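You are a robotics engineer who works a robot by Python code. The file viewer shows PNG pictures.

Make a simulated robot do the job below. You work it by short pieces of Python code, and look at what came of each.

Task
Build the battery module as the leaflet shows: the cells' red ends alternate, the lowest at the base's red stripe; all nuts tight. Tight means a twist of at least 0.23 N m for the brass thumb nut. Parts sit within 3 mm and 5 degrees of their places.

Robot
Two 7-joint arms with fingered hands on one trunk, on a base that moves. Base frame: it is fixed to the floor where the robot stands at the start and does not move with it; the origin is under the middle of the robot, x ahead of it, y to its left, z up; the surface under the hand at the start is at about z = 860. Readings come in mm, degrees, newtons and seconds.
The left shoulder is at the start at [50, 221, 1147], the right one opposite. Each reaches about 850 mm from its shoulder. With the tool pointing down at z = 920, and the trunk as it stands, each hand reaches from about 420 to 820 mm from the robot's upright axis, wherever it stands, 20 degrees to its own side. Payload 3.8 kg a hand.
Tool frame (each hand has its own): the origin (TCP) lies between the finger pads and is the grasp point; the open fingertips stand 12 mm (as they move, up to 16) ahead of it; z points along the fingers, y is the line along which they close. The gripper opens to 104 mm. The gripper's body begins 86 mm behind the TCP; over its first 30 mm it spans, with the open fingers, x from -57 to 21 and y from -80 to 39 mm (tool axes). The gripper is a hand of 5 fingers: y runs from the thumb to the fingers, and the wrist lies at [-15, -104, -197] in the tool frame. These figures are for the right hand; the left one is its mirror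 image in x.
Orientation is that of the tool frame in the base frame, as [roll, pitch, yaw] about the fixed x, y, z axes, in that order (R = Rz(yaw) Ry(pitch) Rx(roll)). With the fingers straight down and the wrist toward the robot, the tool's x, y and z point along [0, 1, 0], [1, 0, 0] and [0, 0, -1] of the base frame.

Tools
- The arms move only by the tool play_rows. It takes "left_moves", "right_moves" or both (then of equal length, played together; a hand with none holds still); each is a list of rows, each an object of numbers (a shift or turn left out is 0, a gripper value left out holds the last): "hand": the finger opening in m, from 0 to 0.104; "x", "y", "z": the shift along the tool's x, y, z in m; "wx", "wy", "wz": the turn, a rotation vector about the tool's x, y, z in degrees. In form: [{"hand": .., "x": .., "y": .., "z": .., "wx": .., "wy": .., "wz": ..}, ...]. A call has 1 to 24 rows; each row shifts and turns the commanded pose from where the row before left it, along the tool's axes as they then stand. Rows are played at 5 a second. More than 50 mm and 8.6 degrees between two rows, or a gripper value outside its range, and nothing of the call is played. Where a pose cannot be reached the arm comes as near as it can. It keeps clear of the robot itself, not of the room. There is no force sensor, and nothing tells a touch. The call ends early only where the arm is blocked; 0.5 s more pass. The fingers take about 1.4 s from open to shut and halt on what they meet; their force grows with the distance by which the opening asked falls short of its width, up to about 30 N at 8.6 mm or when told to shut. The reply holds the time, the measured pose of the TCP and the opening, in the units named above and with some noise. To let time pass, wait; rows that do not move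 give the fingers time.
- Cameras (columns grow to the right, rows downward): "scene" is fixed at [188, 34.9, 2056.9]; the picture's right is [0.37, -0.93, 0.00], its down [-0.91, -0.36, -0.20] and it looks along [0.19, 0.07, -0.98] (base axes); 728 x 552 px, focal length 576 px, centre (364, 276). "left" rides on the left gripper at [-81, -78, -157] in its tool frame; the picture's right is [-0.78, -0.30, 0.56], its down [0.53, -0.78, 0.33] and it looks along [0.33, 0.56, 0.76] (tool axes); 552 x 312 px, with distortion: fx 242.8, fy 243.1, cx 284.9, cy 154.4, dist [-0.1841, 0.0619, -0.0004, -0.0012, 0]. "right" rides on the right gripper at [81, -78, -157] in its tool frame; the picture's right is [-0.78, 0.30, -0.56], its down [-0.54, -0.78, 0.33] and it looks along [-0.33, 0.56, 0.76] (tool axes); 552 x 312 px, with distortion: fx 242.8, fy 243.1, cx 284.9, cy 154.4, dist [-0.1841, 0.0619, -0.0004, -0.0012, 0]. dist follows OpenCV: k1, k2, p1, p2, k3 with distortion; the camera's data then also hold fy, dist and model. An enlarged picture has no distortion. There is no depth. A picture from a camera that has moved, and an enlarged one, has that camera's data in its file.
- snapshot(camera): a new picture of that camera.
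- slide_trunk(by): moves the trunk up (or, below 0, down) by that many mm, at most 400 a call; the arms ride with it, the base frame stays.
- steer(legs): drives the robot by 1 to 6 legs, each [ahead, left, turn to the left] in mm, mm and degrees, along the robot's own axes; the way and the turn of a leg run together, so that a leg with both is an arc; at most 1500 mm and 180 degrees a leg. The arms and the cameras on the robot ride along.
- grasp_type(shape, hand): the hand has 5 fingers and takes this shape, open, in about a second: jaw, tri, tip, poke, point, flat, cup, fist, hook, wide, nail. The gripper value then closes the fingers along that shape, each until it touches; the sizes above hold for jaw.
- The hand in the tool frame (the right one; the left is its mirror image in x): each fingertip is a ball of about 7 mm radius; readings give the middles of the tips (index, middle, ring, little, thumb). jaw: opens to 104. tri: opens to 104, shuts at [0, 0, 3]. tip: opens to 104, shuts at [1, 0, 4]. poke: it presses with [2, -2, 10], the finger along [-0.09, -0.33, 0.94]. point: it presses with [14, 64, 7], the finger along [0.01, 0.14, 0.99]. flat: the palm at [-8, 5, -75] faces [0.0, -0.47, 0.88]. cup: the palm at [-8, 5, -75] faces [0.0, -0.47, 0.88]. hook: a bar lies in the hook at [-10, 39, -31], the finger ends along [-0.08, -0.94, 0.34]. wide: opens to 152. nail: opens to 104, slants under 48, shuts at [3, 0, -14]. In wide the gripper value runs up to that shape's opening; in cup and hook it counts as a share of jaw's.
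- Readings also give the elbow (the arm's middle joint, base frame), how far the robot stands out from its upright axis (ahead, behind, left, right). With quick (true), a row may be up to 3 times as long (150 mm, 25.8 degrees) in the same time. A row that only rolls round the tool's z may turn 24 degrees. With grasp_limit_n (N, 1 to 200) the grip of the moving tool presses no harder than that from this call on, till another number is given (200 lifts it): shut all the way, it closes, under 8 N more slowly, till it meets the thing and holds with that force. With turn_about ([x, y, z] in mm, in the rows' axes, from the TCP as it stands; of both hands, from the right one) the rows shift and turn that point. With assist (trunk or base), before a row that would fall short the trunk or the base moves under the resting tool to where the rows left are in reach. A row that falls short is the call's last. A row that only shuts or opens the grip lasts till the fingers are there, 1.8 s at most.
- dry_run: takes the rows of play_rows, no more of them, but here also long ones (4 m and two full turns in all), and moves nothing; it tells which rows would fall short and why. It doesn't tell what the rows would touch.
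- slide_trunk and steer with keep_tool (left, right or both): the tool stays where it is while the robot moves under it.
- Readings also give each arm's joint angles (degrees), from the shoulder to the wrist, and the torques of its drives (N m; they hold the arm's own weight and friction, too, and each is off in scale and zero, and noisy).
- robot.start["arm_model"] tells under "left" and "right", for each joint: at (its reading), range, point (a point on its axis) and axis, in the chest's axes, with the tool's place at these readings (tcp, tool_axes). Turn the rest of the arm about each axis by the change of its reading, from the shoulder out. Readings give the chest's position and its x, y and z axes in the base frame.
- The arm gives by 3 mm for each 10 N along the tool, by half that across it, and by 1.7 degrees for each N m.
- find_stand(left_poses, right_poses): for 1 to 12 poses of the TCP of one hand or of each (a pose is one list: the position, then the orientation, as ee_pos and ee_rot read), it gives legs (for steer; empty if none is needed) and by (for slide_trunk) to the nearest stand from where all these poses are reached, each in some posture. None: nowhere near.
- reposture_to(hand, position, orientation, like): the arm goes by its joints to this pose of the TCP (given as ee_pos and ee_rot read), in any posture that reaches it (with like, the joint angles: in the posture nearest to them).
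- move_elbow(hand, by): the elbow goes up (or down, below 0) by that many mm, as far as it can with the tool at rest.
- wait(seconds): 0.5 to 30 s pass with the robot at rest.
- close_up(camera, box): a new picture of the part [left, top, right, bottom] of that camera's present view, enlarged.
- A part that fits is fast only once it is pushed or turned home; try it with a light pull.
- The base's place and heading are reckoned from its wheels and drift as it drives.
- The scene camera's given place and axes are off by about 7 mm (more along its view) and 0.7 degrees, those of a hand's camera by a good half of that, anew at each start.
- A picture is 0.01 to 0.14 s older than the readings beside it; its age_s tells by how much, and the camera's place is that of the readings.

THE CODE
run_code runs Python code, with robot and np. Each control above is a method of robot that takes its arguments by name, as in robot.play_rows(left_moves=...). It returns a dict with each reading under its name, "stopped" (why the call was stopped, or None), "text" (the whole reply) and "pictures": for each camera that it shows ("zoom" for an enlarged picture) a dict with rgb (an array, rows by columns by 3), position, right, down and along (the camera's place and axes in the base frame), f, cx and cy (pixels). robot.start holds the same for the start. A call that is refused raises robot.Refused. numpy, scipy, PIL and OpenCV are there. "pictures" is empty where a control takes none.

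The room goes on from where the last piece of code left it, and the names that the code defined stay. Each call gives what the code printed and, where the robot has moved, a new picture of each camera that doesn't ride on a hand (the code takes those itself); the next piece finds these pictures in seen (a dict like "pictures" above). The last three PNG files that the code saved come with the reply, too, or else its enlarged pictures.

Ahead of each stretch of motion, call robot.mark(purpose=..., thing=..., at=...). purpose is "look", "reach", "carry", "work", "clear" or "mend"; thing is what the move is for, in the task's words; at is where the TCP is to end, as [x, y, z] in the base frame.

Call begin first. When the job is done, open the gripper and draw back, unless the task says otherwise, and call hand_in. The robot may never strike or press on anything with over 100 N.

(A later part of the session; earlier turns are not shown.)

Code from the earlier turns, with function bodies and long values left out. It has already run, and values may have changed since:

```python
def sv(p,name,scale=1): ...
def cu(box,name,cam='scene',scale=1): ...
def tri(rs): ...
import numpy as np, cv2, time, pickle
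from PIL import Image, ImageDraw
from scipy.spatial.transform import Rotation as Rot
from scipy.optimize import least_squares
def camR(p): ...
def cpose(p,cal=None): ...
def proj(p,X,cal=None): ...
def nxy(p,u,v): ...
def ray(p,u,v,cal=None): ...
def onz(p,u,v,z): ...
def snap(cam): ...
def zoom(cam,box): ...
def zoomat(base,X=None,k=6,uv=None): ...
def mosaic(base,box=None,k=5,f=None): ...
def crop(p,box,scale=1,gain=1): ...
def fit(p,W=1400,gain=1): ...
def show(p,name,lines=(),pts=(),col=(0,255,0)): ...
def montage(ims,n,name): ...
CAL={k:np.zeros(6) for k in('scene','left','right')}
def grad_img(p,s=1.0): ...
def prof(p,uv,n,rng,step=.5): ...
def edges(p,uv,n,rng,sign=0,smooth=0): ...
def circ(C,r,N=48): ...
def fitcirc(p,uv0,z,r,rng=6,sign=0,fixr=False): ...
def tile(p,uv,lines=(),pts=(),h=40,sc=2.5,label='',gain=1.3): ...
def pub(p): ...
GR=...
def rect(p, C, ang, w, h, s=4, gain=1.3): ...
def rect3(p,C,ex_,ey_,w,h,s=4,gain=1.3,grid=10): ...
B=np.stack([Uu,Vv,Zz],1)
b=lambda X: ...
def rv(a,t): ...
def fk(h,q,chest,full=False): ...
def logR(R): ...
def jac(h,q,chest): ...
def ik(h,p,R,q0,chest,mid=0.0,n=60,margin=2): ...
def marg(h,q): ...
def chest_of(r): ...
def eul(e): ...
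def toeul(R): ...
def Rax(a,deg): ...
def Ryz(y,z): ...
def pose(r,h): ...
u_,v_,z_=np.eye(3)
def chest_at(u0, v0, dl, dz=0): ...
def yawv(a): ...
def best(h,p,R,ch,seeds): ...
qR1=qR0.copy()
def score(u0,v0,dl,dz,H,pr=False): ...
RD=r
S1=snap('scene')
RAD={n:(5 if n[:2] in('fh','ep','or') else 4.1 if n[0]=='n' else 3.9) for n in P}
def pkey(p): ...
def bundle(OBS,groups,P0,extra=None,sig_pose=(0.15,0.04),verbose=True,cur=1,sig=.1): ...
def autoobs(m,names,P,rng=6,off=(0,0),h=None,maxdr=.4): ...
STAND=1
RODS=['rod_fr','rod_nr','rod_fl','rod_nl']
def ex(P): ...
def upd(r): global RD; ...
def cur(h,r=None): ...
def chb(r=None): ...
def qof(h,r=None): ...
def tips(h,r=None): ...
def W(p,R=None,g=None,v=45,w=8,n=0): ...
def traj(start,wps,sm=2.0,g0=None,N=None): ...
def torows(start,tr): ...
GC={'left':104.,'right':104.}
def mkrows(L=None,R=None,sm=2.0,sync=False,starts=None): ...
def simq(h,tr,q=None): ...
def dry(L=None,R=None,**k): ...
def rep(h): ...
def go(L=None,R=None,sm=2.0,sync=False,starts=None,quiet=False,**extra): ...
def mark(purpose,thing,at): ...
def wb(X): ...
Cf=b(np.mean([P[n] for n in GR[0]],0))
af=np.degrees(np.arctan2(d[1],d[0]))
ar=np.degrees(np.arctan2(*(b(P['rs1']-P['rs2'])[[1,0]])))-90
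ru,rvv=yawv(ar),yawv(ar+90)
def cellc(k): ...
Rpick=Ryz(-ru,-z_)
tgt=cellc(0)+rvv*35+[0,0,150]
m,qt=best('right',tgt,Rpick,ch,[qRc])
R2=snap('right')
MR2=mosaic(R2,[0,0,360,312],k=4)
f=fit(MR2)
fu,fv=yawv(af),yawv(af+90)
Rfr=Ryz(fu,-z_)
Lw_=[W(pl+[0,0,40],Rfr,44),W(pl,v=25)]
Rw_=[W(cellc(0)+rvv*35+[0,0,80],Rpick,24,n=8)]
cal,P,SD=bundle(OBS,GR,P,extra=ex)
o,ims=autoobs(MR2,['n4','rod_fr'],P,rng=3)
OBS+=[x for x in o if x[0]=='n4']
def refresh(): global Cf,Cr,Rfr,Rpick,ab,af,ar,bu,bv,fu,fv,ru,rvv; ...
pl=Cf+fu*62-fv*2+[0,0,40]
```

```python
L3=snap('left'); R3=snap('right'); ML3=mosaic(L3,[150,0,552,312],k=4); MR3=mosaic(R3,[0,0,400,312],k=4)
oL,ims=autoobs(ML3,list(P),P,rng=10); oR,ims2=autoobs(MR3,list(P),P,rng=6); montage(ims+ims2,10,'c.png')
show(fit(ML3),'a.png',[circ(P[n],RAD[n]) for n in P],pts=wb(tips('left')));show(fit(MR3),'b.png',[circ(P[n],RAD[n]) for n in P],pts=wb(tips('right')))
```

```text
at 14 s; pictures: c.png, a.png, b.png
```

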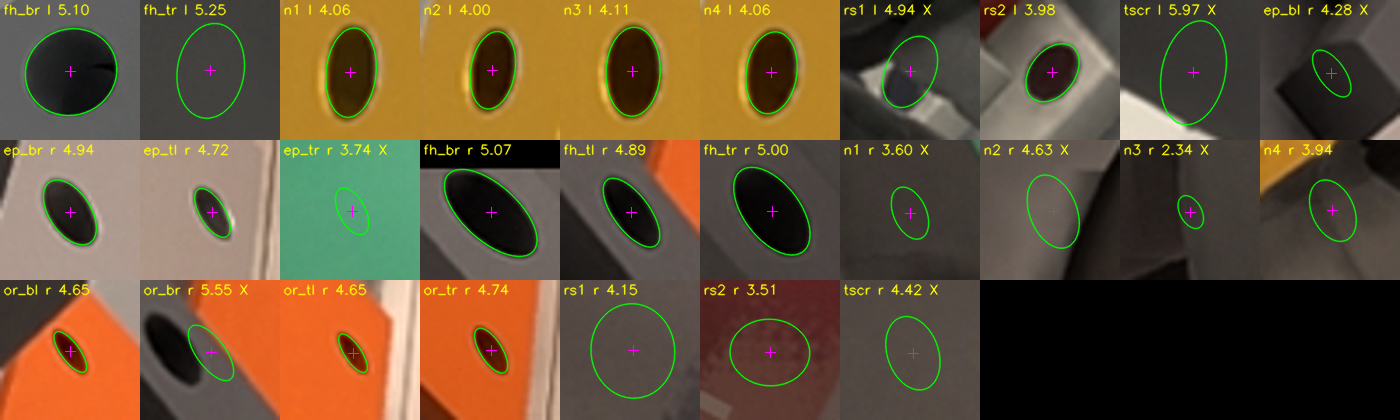

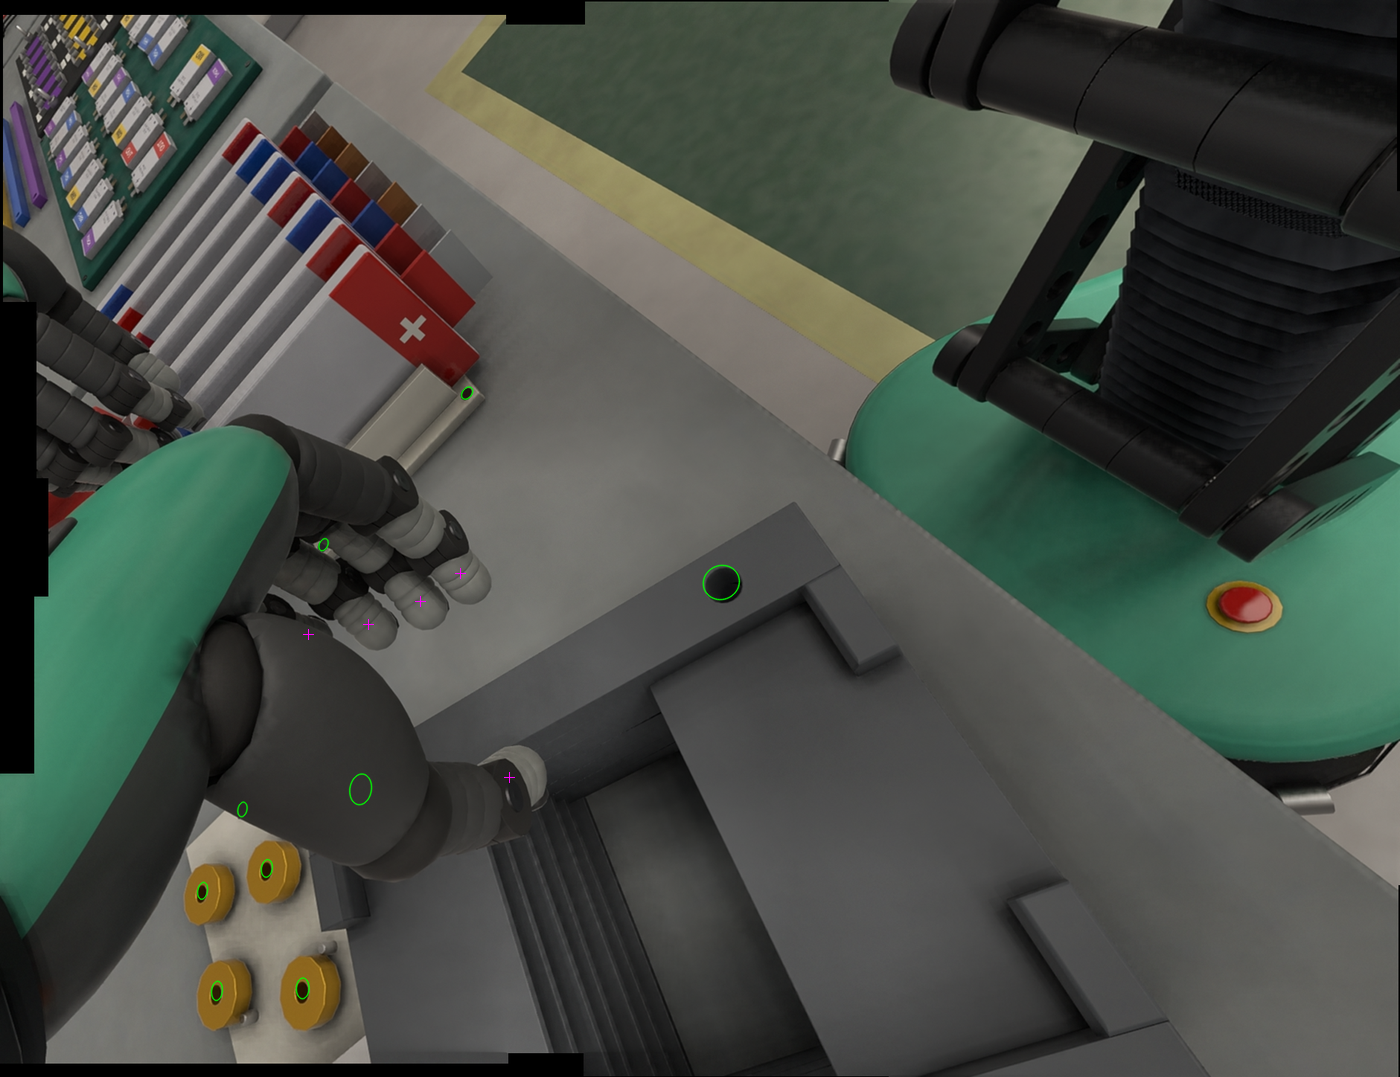

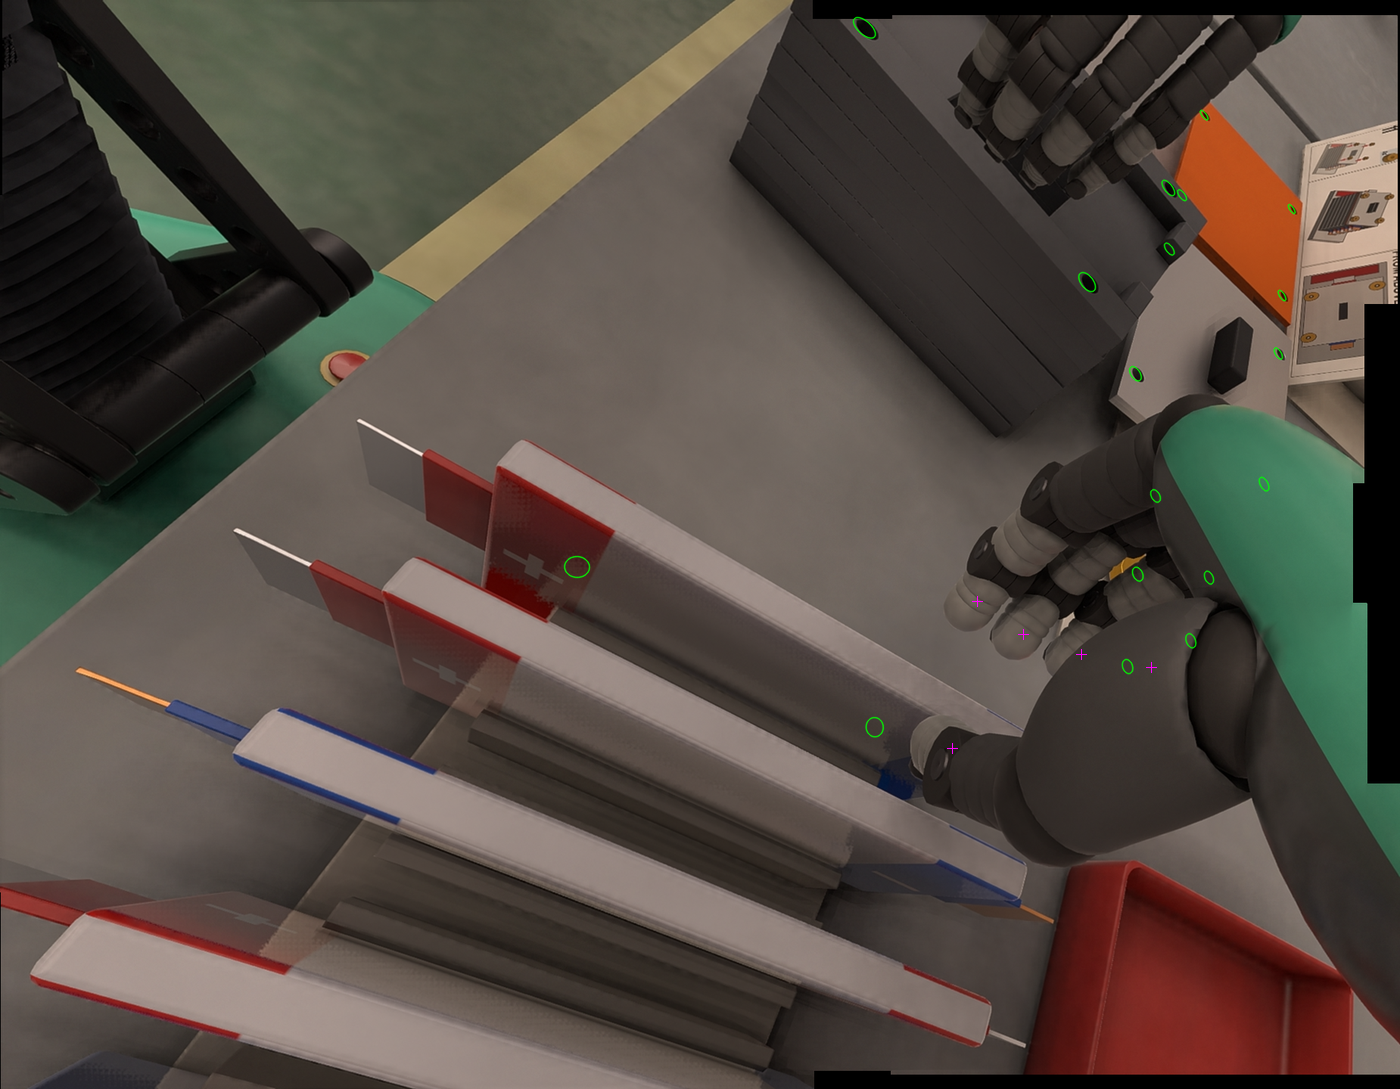

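```python
OBS+=[x for x in oL if x[0] in('fh_br','n1','n2','n3','n4','rs2')]+[x for x in oR if x[0] in('ep_br','ep_tl','fh_br','fh_tl','fh_tr','or_bl','or_tl','or_tr')]
cal,P,SD=bundle(OBS,GR,P,extra=ex,verbose=2); CAL.update(cal); refresh()
def ball(p,C,r=7):
    o,R=cpose(p); d=C-o; d/=np.linalg.norm(d); a=np.cross(d,[0,0,1.]); a/=np.linalg.norm(a); c=np.cross(d,a); t=np.linspace(0,2*np.pi,40)
    return C+r*(np.outer(np.cos(t),a)+np.outer(np.sin(t),c))
ims=[]
for h,base in(('left',L3),('right',R3)):
    T=wb(tips(h)); z=zoomat(base,(T[0]+T[4]+T[1])/3,k=3.5); c=fit(z,1100,1.4); ims.append(show(c,None,[ball(c,t) for t in T]))
montage(ims,1,'a.png')
```

```text
rms mm 0.044 worst [('rs2', 'right', [0.15, 0.05]), ('or_bl', 'right', [0.07, 0.12]), ('fh_tr', 'right', [-0.11, 0.07]), ('or_br', 'left', [-0.05, 0.12])]
scene [-2.25  0.49  0.16  0.32  0.18  0.39] +- [0.77 0.85 2.12 0.04 0.04 0.05]
left [ 3.34 -3.22 -4.25 -0.06  0.12  0.56] +- [1.19 0.74 1.63 0.05 0.04 0.05]
right [ 0.37  0.5   2.61 -0.06  0.14 -0.05] +- [1.2  0.74 1.64 0.04 0.03 0.05]
stands [0] [[ 1.3   0.74 -0.39]] dk rms [0.18 0.11 0.19 0.03 0.04 0.03]
('left', np.float64(247.1), np.float64(137.4), np.float64(1389.7)) 20 [ 0.21 -0.03 -0.06 -0.04 -0.01 -0.03]
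('left', np.float64(286.3), np.float64(127.6), np.float64(1153.9)) 6 [0.01 0.11 0.25 0.01 0.04 0.05]
('left', np.float64(350.6), np.float64(194.2), np.float64(1279.1)) 17 [-0.21 -0.09 -0.18  0.03 -0.02 -0.01]
('right', np.float64(320.9), np.float64(-65.5), np.float64(1385.8)) 16 [-0.19  0.07 -0.01 -0.01  0.01  0.02]
('right', np.float64(339.9), np.float64(-20.6), np.float64(1274.2)) 11 [ 0.28 -0.08 -0.38  0.03  0.07 -0.01]
('right', np.float64(482.4), np.float64(-223.7), np.float64(1221.8)) 8 [ 0.15  0.2   0.18 -0.05  0.01  0.02]
('right', np.float64(484.0), np.float64(-228.4), np.float64(1150.4)) 8 [-0.22 -0.18  0.14  0.03 -0.09 -0.03]
('scene', np.float64(188.0), np.float64(34.9), np.float64(2056.9)) 21 [-0.  0.  0. -0. -0.  0.]
frames [ 30.18 393.06 958.09] -13.13 rack [320.58 402.49 914.9 ] -0.56 rods [-289.68  380.94 1008.21] -1.55
at 14 s; pictures: a.png
```

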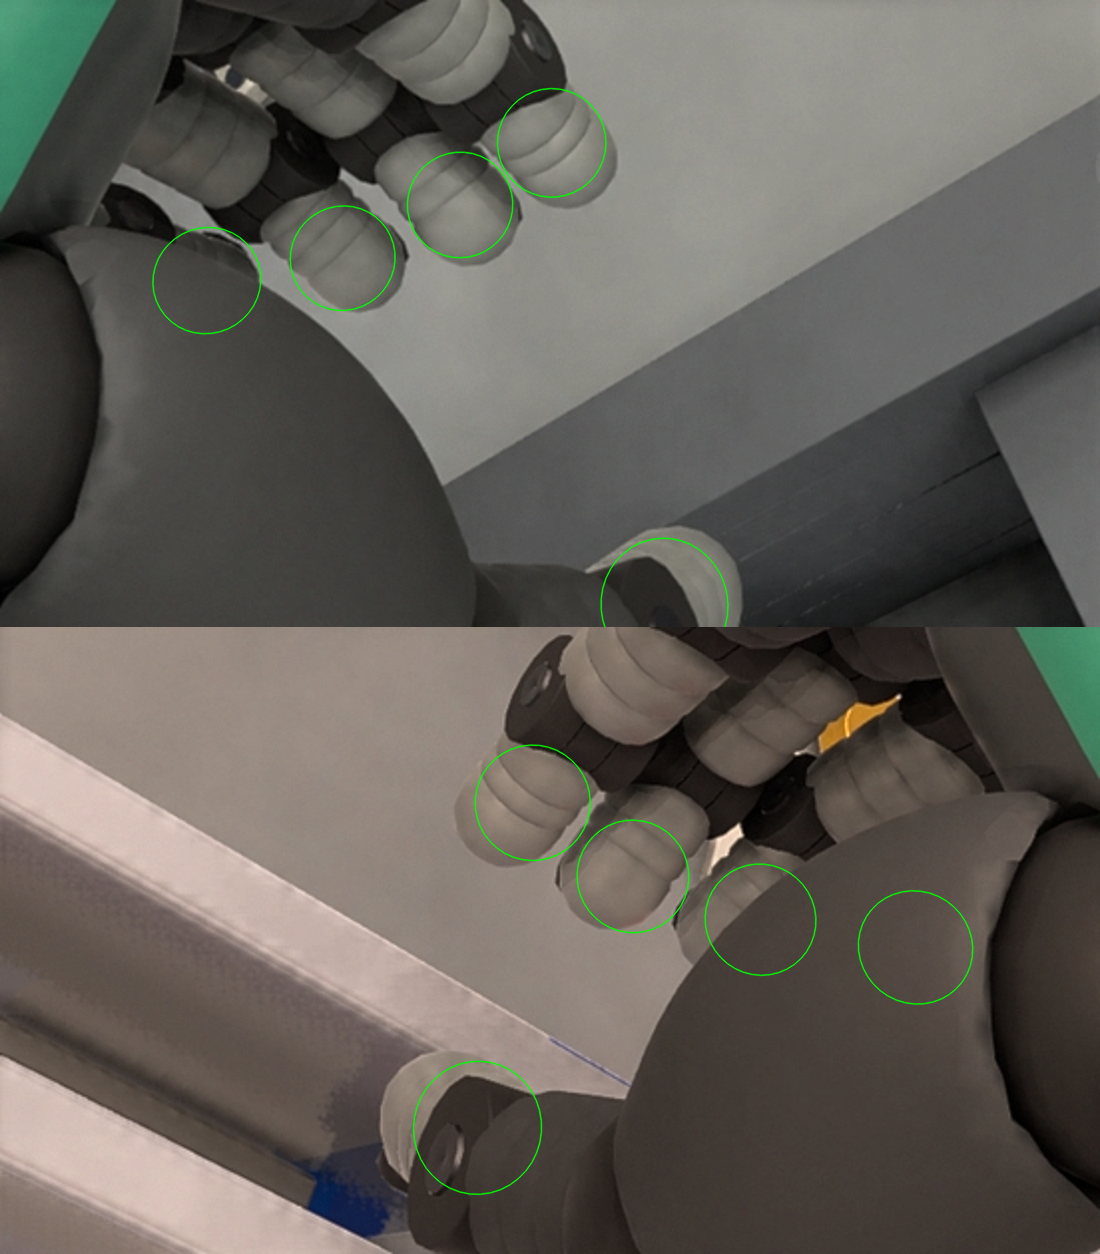

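```python
def intool(p,uv,h,ax,val,r=None):
    o,d=ray(p,*uv); P_,R_=pose(r or RD,h); o=(o-P_)@R_; d=d@R_; return o+d*(val-o[ax])/d[ax]
f=fit(MR3)
print('thumb IP cap',intool(f,(937,765),'right',0,8),'idx DIP',intool(f,(982,551),'right',0,13.5),'idx PIP',intool(f,(1038,492),'right',0,14.5))
pr,Rr=pose(RD,'right')
Image.fromarray(rect3(MR3,pr+Rr@[0,0,-25],Rr[:,1],-Rr[:,2],130,100,8,1.8,grid=5)).save('a.png')
z=zoomat(S1,pr+Rr@[0,0,-40],k=6); show(fit(z,1100,1.5),'b.png',pts=wb(tips('right')))
z=zoomat(L3,pr+Rr@[0,0,-20],k=5); show(fit(z,1100,1.8),'c.png',pts=wb(tips('right')))
```

```text
thumb IP cap [  8.   -29.    -7.81] idx DIP [13.5  29.24 -2.36] idx PIP [ 14.5   38.49 -24.16]
at 14 s; pictures: a.png, b.png, c.png
```

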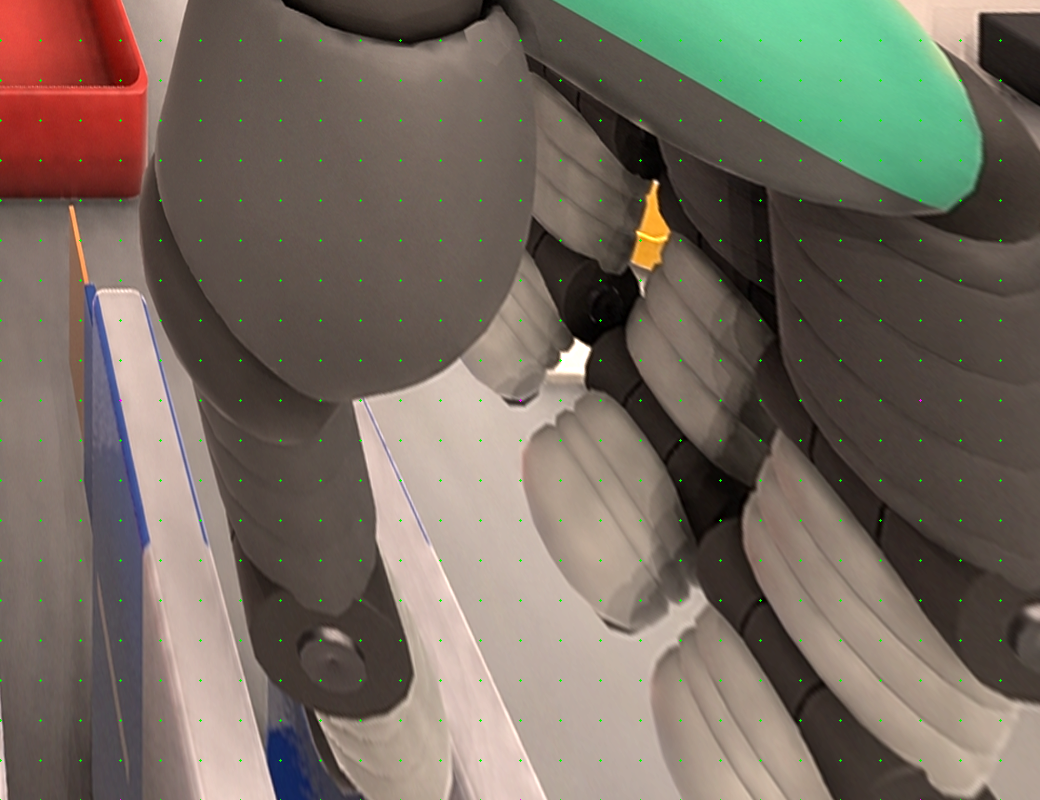

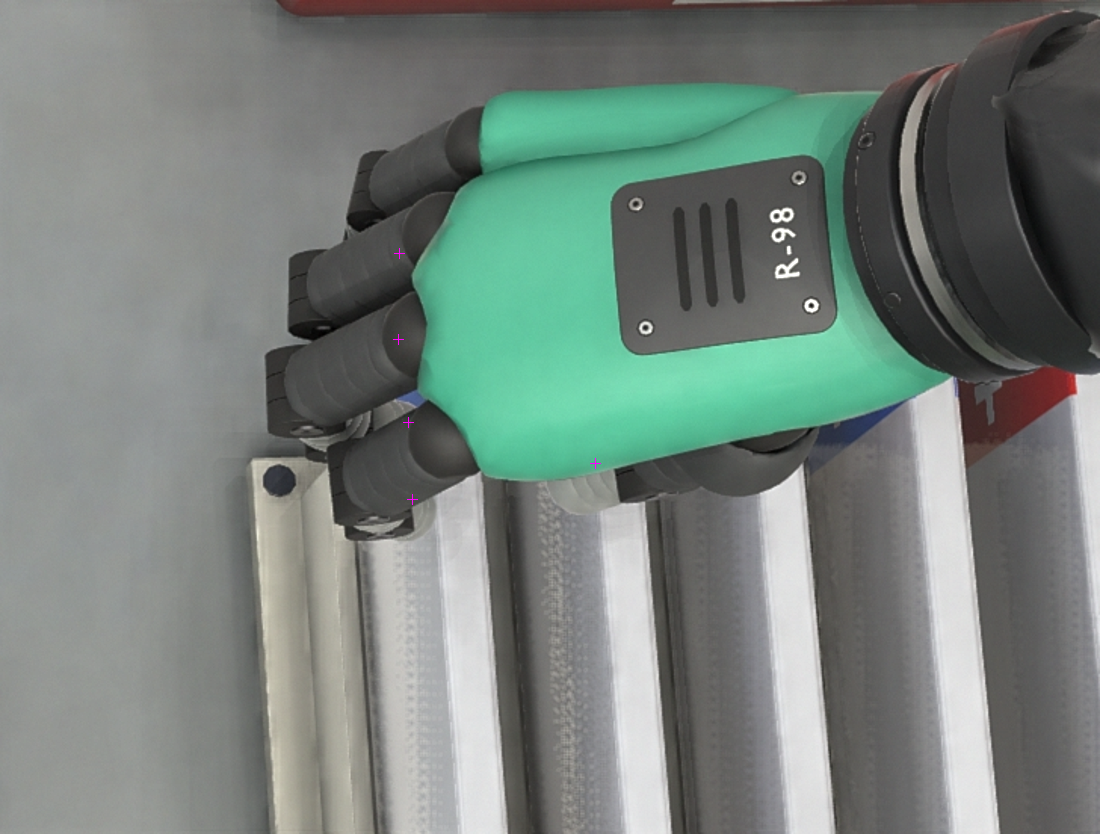

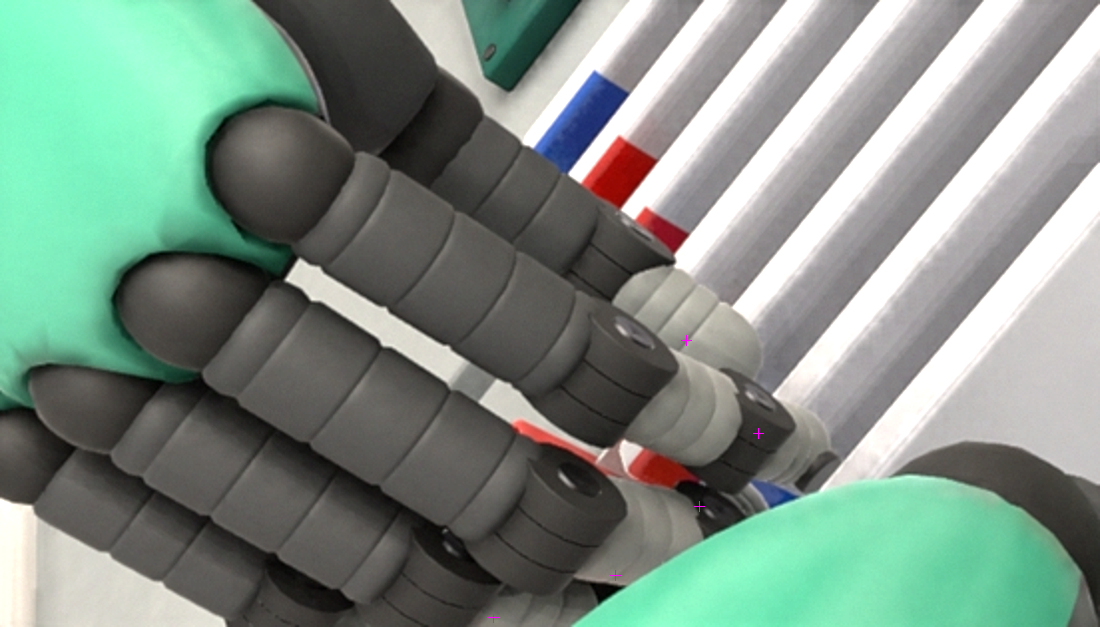

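```python
zl=fit(z,1100); fR=fit(MR3); pr,Rr=pose(RD,'right')
for n,a,c in [('thumb IP',(637,232),(937,765)),('idx DIP',(760,397),(982,551)),('idx PIP',(632,333),(1038,492))]:
    X,e=tri([ray(zl,*a),ray(fR,*c)]); print(n,(X-pr)@Rr,e)
ch=chb()
for k in (6,5):
  for dz in (42,100):
    for s in (qof('right'),qR1,np.array([90,20,-90,80,60,-90,110.])):
        m,q=best('right',cellc(k)-rvv*35+[0,0,dz],Ryz(ru,-z_),ch,[s]); print(k,dz,round(m),None if q is None else q.round(0))
```

```text
thumb IP [  9.29 -29.94 -10.78] [0.2, 0.2]
idx DIP [15.11 27.31 -4.78] [0.5, 0.5]
idx PIP [ 17.25  33.89 -29.19] [0.2, 0.2]
6 42 5 [  66.   62.  -76.  107.   48. -110.  131.]
6 42 10 [  79.   62.  -92.  107.   54. -105.  135.]
6 42 11 [  83.   62.  -97.  107.   56. -104.  136.]
6 100 5 [  89.   64.  -95.  110.   60. -110.  133.]
6 100 7 [  94.   64. -100.  110.   62. -108.  134.]
6 100 7 [  95.   64. -101.  110.   62. -108.  134.]
5 42 5 [  75.   58.  -88.  107.   54. -110.  138.]
5 42 9 [  84.   58.  -98.  107.   58. -106.  141.]
5 42 9 [  85.   57. -100.  107.   59. -106.  141.]
5 100 5 [  95.   59. -102.  110.   65. -110.  139.]
5 100 7 [  99.   58. -106.  110.   66. -108.  140.]
5 100 7 [  98.   58. -105.  110.   66. -108.  140.]
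at 14 s; pictures: none, as the robot has not moved
```

```python
pl=Cf+fu*62-fv*2; pl[2]=957.0
pc=cellc(0)+rvv*35-ru*1.0; pc[2]=961.5
mark('reach','top frame and first cell',pl)
r=go([W(pl+[0,0,20],Rfr,36,v=14),W(pl,v=10)],[W(pc+[0,0,18],Rpick,17,v=12),W(pc,v=9)])
print(RD['left_fingertips'],RD['right_fingertips'])
def tipview(h,k=3.5,name=None,lines=(),gain=1.4):
    base=snap(h); T=wb(tips(h)); z=zoomat(base,(T[0]+T[4])/2,k=k); c=fit(z,1100,gain); return show(c,name,[ball(c,t) for t in T]+list(lines))
montage([tipview('left'),tipview('right')],1,'a.png')
```

```text
left rows 6 t 15.6 at [ 90.6 380.3 957.7] err [0.54 3.29 0.7 ] [ 0.34  0.13 -0.05] g 37.0 q [46, 31, -44, 90, 84, -87, -62]
right rows 6 t 15.6 at [319.5 437.6 959.4] err [-0.41  0.08 -2.1 ] [ 0.3   0.1  -0.12] g 17.7 q [60, 43, -60, 80, 99, -74, -63]
[[-6.4, 24.2, 4.4], [11.1, 25.1, 4.2], [27.3, 25.2, 0.3], [42.9, 28.2, -12.1], [0.8, -24.8, 2.5]] [[5.7, 15.6, 3.0], [-10.5, 16.1, 3.6], [-28.4, 16.0, -0.4], [-41.9, 18.2, -11.3], [0.3, -15.8, 3.3]]
at 16 s; pictures: scene, a.png
```

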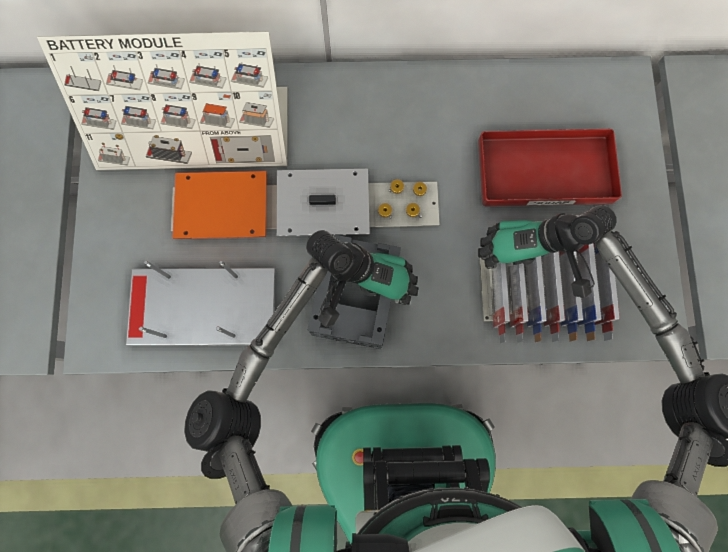

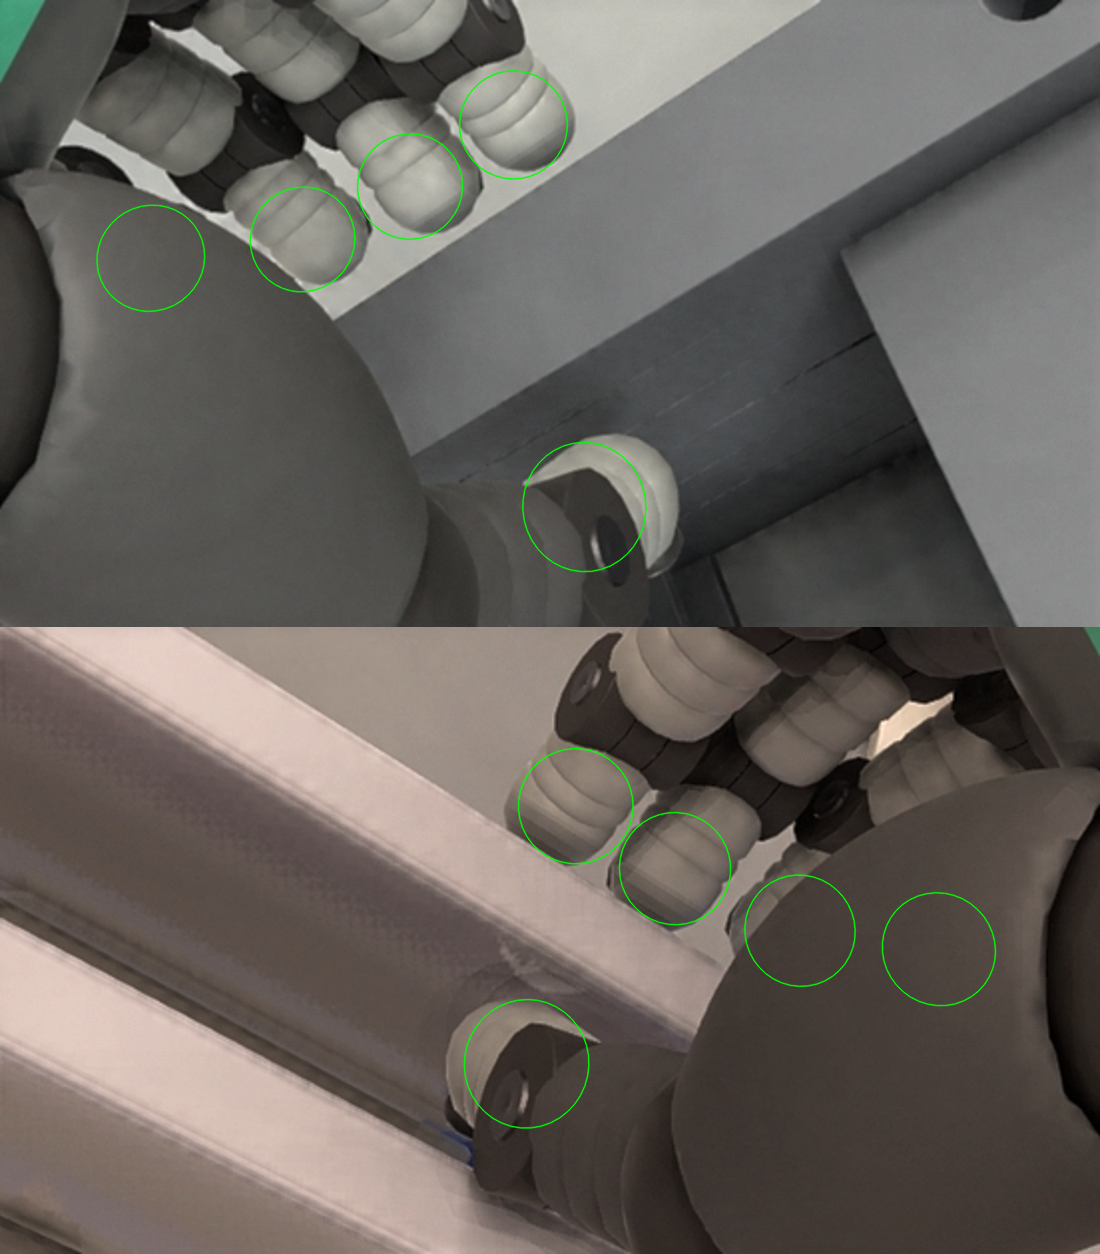

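```python
lib=r'''
CM={}; HIST={'left':[],'right':[]}
def resetcm(h): CM[h]=cur(h); HIST[h]=[(CM[h],cur(h))]
def refit(h):
    H=HIST[h][-14:]; w=0.9**np.arange(len(H))[::-1]
    def f(x):
        Rr=Rot.from_rotvec(x[3:]).as_matrix(); c=CM[h][0]
        return np.concatenate([wi**.5*np.r_[(Rr@(C[0]-c)+c+x[:3]-M[0])/1.0,np.degrees(logR(Rr@C[1]@M[1].T))/.2] for wi,(C,M) in zip(w,H)])
    x=least_squares(f,np.zeros(6),loss='soft_l1').x; Rr=Rot.from_rotvec(x[3:]).as_matrix(); c=CM[h][0].copy()
    T=lambda C:(Rr@(C[0]-c)+c+x[:3],Rr@C[1])
    HIST[h]=[(T(C),M) for C,M in H]; CM[h]=T(CM[h])
def integ(C,rows):
    p,R=C
    for r in rows:
        p=p+R@np.array([r.get(k,0) for k in 'xyz'])*1000; R=R@Rot.from_rotvec(np.radians([r.get(k,0) for k in('wx','wy','wz')])).as_matrix()
    return p,R
def play(kw,free=True,**extra):
    r=upd(robot.play_rows(**kw,**extra))
    for k,rows in kw.items():
        h=k[:-6]
        for x in rows:
            if 'hand' in x: GC[h]=x['hand']*1000
        if r['stopped']: resetcm(h); continue
        CM[h]=integ(CM[h],rows)
        if free and any(abs(x.get(a,0))>0 for x in rows for a in('x','y','z','wx','wy','wz')): HIST[h].append((CM[h],cur(h))); refit(h)
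    return r
def go(L=None,R=None,sm=2.0,sync=False,meas=False,free=True,quiet=False,**extra):
    starts={h:(cur(h) if (meas is True or meas==h) else CM[h]) for h in CM}
    kw,trs=mkrows(L,R,sm,sync,starts); n=len(list(kw.values())[0])
    assert n<=24,n
    r=play(kw,free,**extra)
    for h,(st,tr,w) in trs.items():
        p,Rm=cur(h)
        if not quiet: print(h,'rows',n,'t',r['t'],'at',p.round(1),'err',(p-tr[-1][0]).round(2),np.degrees(logR(Rm@tr[-1][1].T)).round(2),'m-c',(p-CM[h][0]).round(1),'g',RD[h+'_gripper_width'],'q',np.round(qof(h)).astype(int).tolist())
    if r['stopped']: print('STOPPED',r['stopped'],r['text'][:300]); raise RuntimeError(r['stopped'])
    return r
def dry(L=None,R=None,**k):
    kw,trs=mkrows(L,R,starts=CM,**k); r=robot.dry_run(**kw); print('rows',len(list(kw.values())[0]),[l for l in r['text'].split('\n') if 'fingertips at' not in l]); return trs
def grip(L=None,R=None,n=1,**extra):
    kw={h+'_moves':[{'hand':g/1000}]*n for h,g in(('left',L),('right',R)) if g is not None}
    r=play(kw,**extra)
    for k in kw: h=k[:-6]; print(h,'t',r['t'],'g',RD[h+'_gripper_width'],'tips',RD[h+'_fingertips'],'at',cur(h)[0].round(1))
    if r['stopped']: print('STOPPED',r['stopped'])
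    return r
'''
open('lib6.py','w').write(lib); exec(lib)
resetcm('left'); resetcm('right')
TQ0={h:np.array(RD[h+'_joint torques']) for h in('left','right')}
r=grip(0,0)
montage([tipview('left'),tipview('right')],1,'a.png')
```

```text
left t 17.3 g 13.6 tips [[-7.5, 15.4, 3.5], [10.6, 13.4, 4.2], [27.0, 13.1, 0.4], [43.4, 10.2, -11.8], [-2.3, -15.5, 1.5]] at [ 90.7 380.4 957.9]
right t 17.3 g 3.4 tips [[5.0, 8.4, 3.9], [-10.8, 8.5, 3.1], [-27.5, 7.9, 0.2], [-43.1, 4.5, -12.0], [-0.3, -12.5, 3.7]] at [319.4 437.4 959.6]
at 17 s; pictures: scene, a.png
```

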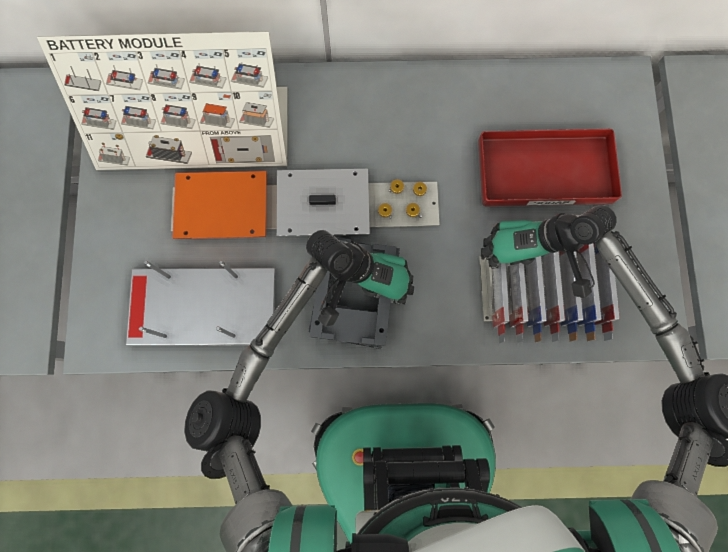

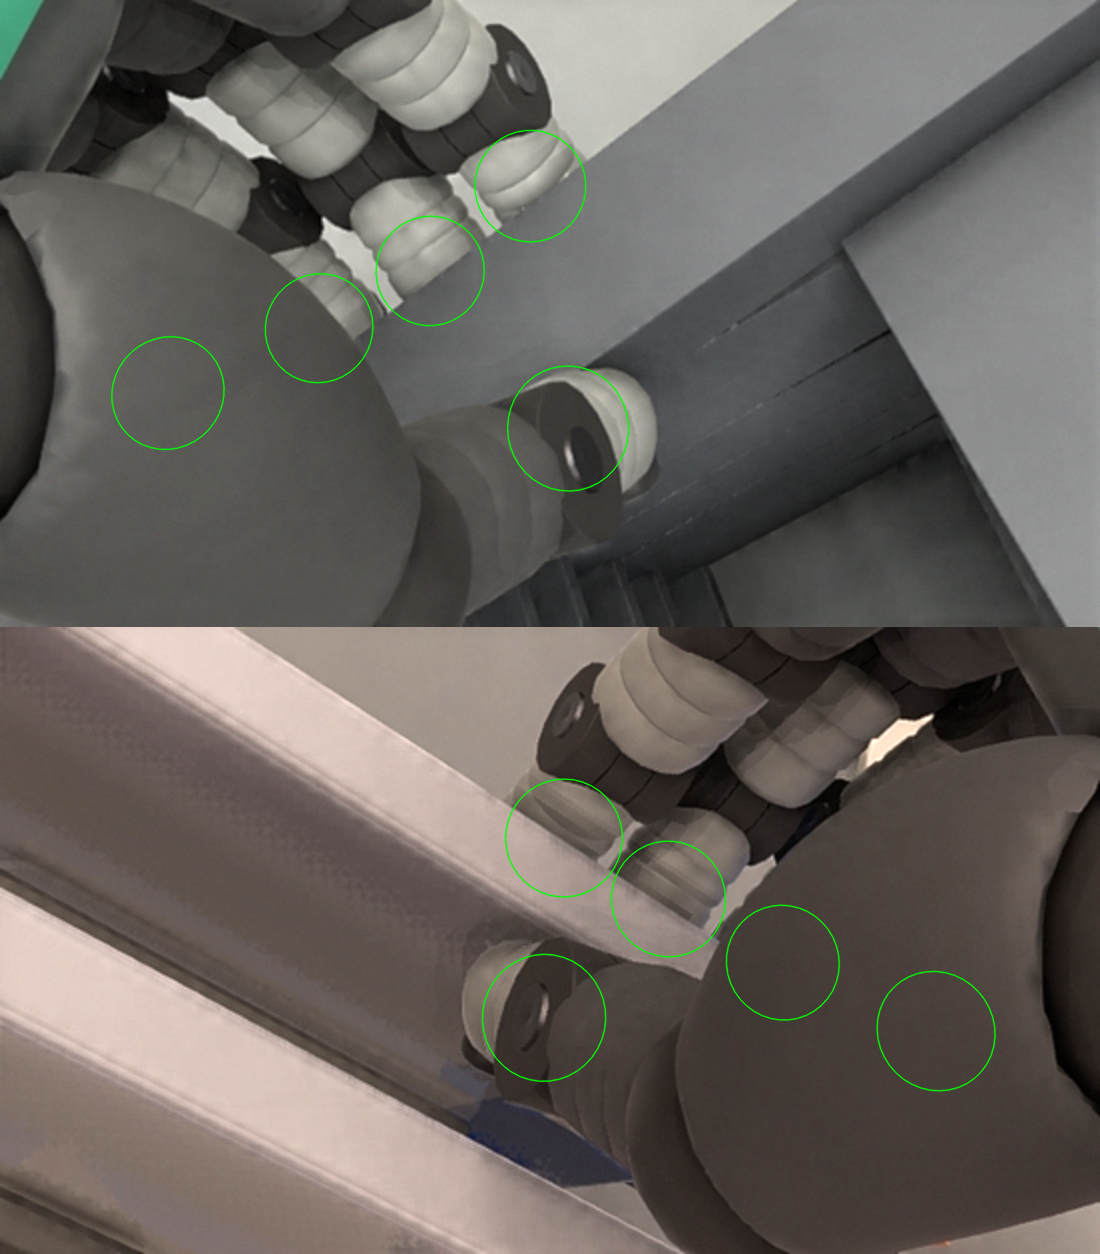

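```python
lib=r'''
def seg(a,c,step=4):
    a,c=np.array(a,float),np.array(c,float); n=max(2,int(np.linalg.norm(c-a)/step)); t=(np.arange(n)+.5)/n
    return a+t[:,None]*(c-a),np.tile((c-a)/np.linalg.norm(c-a),(n,1))
def cseg(c,r,n=20):
    a=(np.arange(n)+.5)/n*2*np.pi; return np.array(c)+r*np.stack([np.cos(a),np.sin(a),0*a],1),np.stack([-np.sin(a),np.cos(a),0*a],1)
def model(parts): return dict(X=np.vstack([p[0] for p in parts]),T=np.vstack([p[1] for p in parts]),parts=parts)
_p=[]
for s in(1,-1):
    _p+=[seg((-97,73*s,0),(97,73*s,0)),seg((-85,51*s,0),(85,51*s,0))]
    for t in(1,-1): _p+=[seg((98*t,28*s,0),(98*t,72*s,0),3),cseg((70*t,62*s,0),5)]
M_FRAME=model(_p)
M_PLATE=model([q for s in(1,-1) for q in [seg((-97,73*s,0),(97,73*s,0)),seg((98*s,-72,0),(98*s,72,0)),cseg((70,62*s,0),5),cseg((-70,62*s,0),5)]])
def mlines(M,T):
    return [wb(T[0]+p[0]@T[1].T) for p in M['parts']]
def valid(p,uv):
    H,W_=p['rgb'].shape[:2]; ok=(uv[:,0]>6)&(uv[:,0]<W_-7)&(uv[:,1]>6)&(uv[:,1]<H-7)
    iu=np.clip(uv[:,0],0,W_-1).astype(int); iv=np.clip(uv[:,1],0,H-1).astype(int)
    if '_m' not in p or p['_m'].shape!=(H,W_): p['_m']=cv2.erode((p['rgb'].sum(2)>0).astype(np.uint8),np.ones((13,13),np.uint8))>0
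    return ok&p['_m'][iv,iu]
def occ_caps(o,X,caps):
    hit=np.zeros(len(X),bool); d=X-o; L=np.linalg.norm(d,axis=1); d=d/L[:,None]
    for a,c,r in caps:
        for t in np.linspace(0,1,max(2,int(np.linalg.norm(c-a)/r*2)+1)):
            C=a+(c-a)*t-o; s=np.clip(d@C,0,L); hit|=np.linalg.norm(C-d*s[:,None],axis=1)<r
    return hit
def handcaps(h,r=None):
    r=r or RD; p,R=pose(r,h); sx=1 if h=='right' else -1; T=np.array(r[h+'_fingertips']); f=lambda x:p+R@np.array(x,float)
    caps=[]
    for i in range(4):
        mcp=np.array([sx*[12,-7,-27,-46][i],[18,22,20,12][i],[-72,-72,-76,-84][i]]); t=T[i]
        pip=(mcp+t)/2+[0,np.clip(24-.25*t[1],6,24),0]; dip=t+[0,np.clip(14-.2*t[1],0,12),-9]
        caps+=[(f(t),f(dip),10),(f(dip),f(pip),11),(f(pip),f(mcp),12)]
    t=T[4]; base=np.array([0,-35,-95]); ip=t+[0,-np.clip(14+.2*t[1],0,12),-14]; mcp=(base+ip)/2+[0,-10,5]
    caps+=[(f(t),f(ip),11),(f(ip),f(mcp),13),(f(mcp),f(base),23),(f([-sx*5,8,-85]),f([-sx*5,-45,-130]),27),(f([-sx*35,5,-90]),f([-sx*25,-45,-130]),27),(f([-sx*15,-60,-140]),f([-sx*15,-104,-197]),46)]
    return caps
def armcaps(h,r=None):
    r=r or RD; p,R,ax,pt=fk(h,qof(h,r),chest_of(r),True); sx=1 if h=='right' else -1
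    return [(pt[5],pt[4],30),(pt[4],pt[3],50),(pt[3],pt[1],60)],[(p+R@[sx*20,-75,-157],p+R@[sx*70,-80,-163],12),(p+R@[sx*85,-84,-165],p+R@[sx*85,-84,-166],26)]
def allcaps(cam,r=None):
    c=[]
    for h in('left','right'):
        c+=handcaps(h,r); a,k=armcaps(h,r)
        if cam!=h: c+=a+k
    return c
def perturb(T,x): return T[0]+x[:3],Rot.from_rotvec(np.radians(x[3:])).as_matrix()@T[1]
def samples(p,M,T,vis=None):
    X=wb(T[0]+M['X']@T[1].T); uv=proj(p,X); t=proj(p,X+wb(M['T']@T[1].T)*.5)-uv; t/=np.linalg.norm(t,axis=1)[:,None]+1e-9
    o,R=cpose(p); dep=(X-o)@R[:,2]; ok=(dep>30)&valid(p,uv)
    if vis is not None: ok&=vis
    return uv,np.stack([t[:,1],-t[:,0]],1),dep/p['f'],ok
def visib(p,M,T):
    o,_=cpose(p); X=wb(T[0]+M['X']@T[1].T); v=~occ_caps(o,X,allcaps(p['cam'],p.get('rd')))
    if 'N' in M: v&=np.einsum('ij,ij->i',wb(M['N']@T[1].T),o-X)>0
    return v
def coarse(pics,M,T,sig,blur_mm=1.0,n=1500,seed=0):
    rg=np.random.default_rng(seed); D=[]
    for p in pics:
        uv,nn,mm,ok=samples(p,M,T); s=blur_mm/np.median(mm); g=np.stack([cv2.GaussianBlur(np.log(p['rgb'][...,c].astype(np.float32)+15),(0,0),max(s,.8)) for c in range(3)],-1)
        gy,gx=np.gradient(g,axis=(0,1)); D.append((p,gx*s,gy*s,visib(p,M,T)))
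    def sc(x):
        Tt=perturb(T,x); tot=0
        for p,gx,gy,vis in D:
            uv,nn,mm,ok=samples(p,M,Tt,vis); u=np.round(uv[ok]).astype(int)
            v=np.linalg.norm(gx[u[:,1],u[:,0]]*nn[ok,:1]+gy[u[:,1],u[:,0]]*nn[ok,1:],axis=1); tot+=np.sqrt(np.minimum(v,.12)).sum()
        return tot
    mu=np.zeros(6); C=np.diag(np.array(sig,float)**2+1e-8)
    for it in range(8):
        xs=rg.multivariate_normal(mu,C,n//8*(2 if it==0 else 1)); xs[0]=mu; s=np.array([sc(x) for x in xs]); e=xs[np.argsort(-s)[:max(8,len(xs)//10)]]
        C=.75*np.cov(e.T)+.25*C*.7+1e-8*np.eye(6); mu=e.mean(0)
    return perturb(T,e[0])
def fitpose(pics,M,T,prior=(5,5,5,3,3,3),rngs=(2.0,1.2,.8,.6),Tp=None,verbose=True):
    Tp=Tp or T; prior=np.array(prior,float)
    for rg in rngs:
        D=[]
        for p in pics:
            uv,nn,mm,ok=samples(p,M,T,visib(p,M,T))
            if ok.sum()<4: continue
            E,w=edges(p,uv[ok],nn[ok],max(2,rg/np.median(mm[ok]))); w=np.clip(w/3,0,1)**2
            D.append((p,np.where(ok)[0],E,nn[ok],mm[ok],w))
        def f(x,parts=False):
            Tt=perturb(T,x); r=[np.sum((proj(p,wb(Tt[0]+M['X'][i]@Tt[1].T))-E)*nn,1)*mm*(1 if parts else w) for p,i,E,nn,mm,w in D]
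            if parts: return r
            return np.concatenate([np.concatenate(r)/.15,np.r_[Tt[0]-Tp[0],np.degrees(logR(Tt[1]@Tp[1].T))]/prior])
        def loss(z):
            c=np.vstack([np.log1p(z),1/(1+z),-1/(1+z)**2]); c[:,-6:]=[z[-6:],np.ones(6),np.zeros(6)]; return c
        s=least_squares(f,np.zeros(6),loss=loss,f_scale=max(1,rg*1.5)); parts=f(s.x,True); T=perturb(T,s.x)
    if verbose: print('fit',[(D[k][0]['cam'],len(r),'in %.2f'%np.mean(np.abs(r)<.3),'med %.2f'%np.median(np.abs(r))) for k,r in enumerate(parts)],'sd',np.sqrt(np.diag(np.linalg.inv(s.jac.T@s.jac))).round(2))
    return T
def view(cam,T,M,k=None,pad=10):
    base=snap(cam); X=wb(T[0]+M['X']@T[1].T); o,R=cpose(base); X=X[((X-o)@R[:,2])>40]; Y=(X-o)@R; X=X[np.linalg.norm(Y[:,:2]/Y[:,2:],axis=1)<1.6]; uv=proj(base,X)
    m=mosaic(base,[*(uv.min(0)-pad),*(uv.max(0)+pad)],k=k or (6 if cam=='scene' else 3)); m['rd']=RD; m['stand']=STAND; return m
def over(p,MT,name=None,W_=1100,gain=1.4,pts=(),pad=30):
    uv=np.vstack([proj(p,wb(T[0]+M['X']@T[1].T)) for M,T in MT]); H,Wd=p['rgb'].shape[:2]
    c=crop(p,[max(0,uv[:,0].min()-pad),max(0,uv[:,1].min()-pad),min(Wd,uv[:,0].max()+pad),min(H,uv[:,1].max()+pad)]); h,w=c['rgb'].shape[:2]
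    c=crop(c,[0,0,w,h],min(W_/w,W_/h),gain); im=show(c,None,pts=pts)
    for M,T in MT:
        v=visib(p,M,T)
        for u,vv in zip(proj(c,wb(T[0]+M['X']@T[1].T)),v):
            if np.all(np.abs(u)<1e4) and vv: cv2.circle(im,(int(round(u[0]*8)),int(round(u[1]*8))),9,(0,255,0),-1,cv2.LINE_AA,3)
    if name: Image.fromarray(im).save(name)
    return im
def rel(Th,To): return Th[1].T@(To[0]-Th[0]),Th[1].T@To[1]
def comp(Th,G): return Th[0]+Th[1]@G[0],Th[1]@G[1]
def handfor(To,G): R=To[1]@G[1].T; return To[0]-R@G[0],R
def desc(T): return f'p {T[0].round(2)} rpy {toeul(T[1]).round(2)}'
'''
open('lib7.py','w').write(lib); exec(lib)
def pub(p): return {k:v for k,v in p.items() if k not in('rgb','_g','_m','rd')}
Tf0=(Cf.copy(),Rax(z_,af-90+180))   # x axis = +v' (becomes -u on the rods... symmetric)
vs=view('scene',Tf0,M_FRAME); vl=view('left',Tf0,M_FRAME)
t=time.time(); T=coarse([vs,vl],M_FRAME,(Tf0[0]+[0,4,0],Rax(z_,4)@Tf0[1]),[3,4,.5,.5,.5,3]); print(time.time()-t,desc(T))
Tf=fitpose([vs,vl],M_FRAME,T); print(desc(Tf0)); print(desc(Tf))
print(desc(fitpose([vs],M_FRAME,Tf,prior=(5,5,.1,.1,.1,3)))); print(desc(fitpose([vl],M_FRAME,Tf)))
over(vs,[(M_FRAME,Tf)],'a.png');over(vl,[(M_FRAME,Tf)],'b.png');
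```

```text
1.8977763652801514 p [ 28.05 387.53 958.86] rpy [-0.28  0.34 81.35]
fit [('scene', 126, 'in 0.87', 'med 0.12'), ('left', 92, 'in 1.00', 'med 0.08')] sd [0.04 0.03 0.15 0.07 0.13 0.03]
p [ 30.18 393.06 958.09] rpy [ 0.    0.   76.87]
p [ 27.91 387.5  959.28] rpy [ 0.44  0.18 81.29]
fit [('scene', 126, 'in 0.94', 'med 0.08')] sd [0.03 0.03 0.1  0.08 0.09 0.03]
p [ 27.83 387.66 959.22] rpy [ 0.44  0.14 81.37]
fit [('left', 90, 'in 1.00', 'med 0.02')] sd [0.09 0.03 0.18 0.13 0.2  0.04]
p [ 28.25 387.36 959.31] rpy [ 0.88  0.18 81.17]
at 17 s; pictures: a.png, b.png
```

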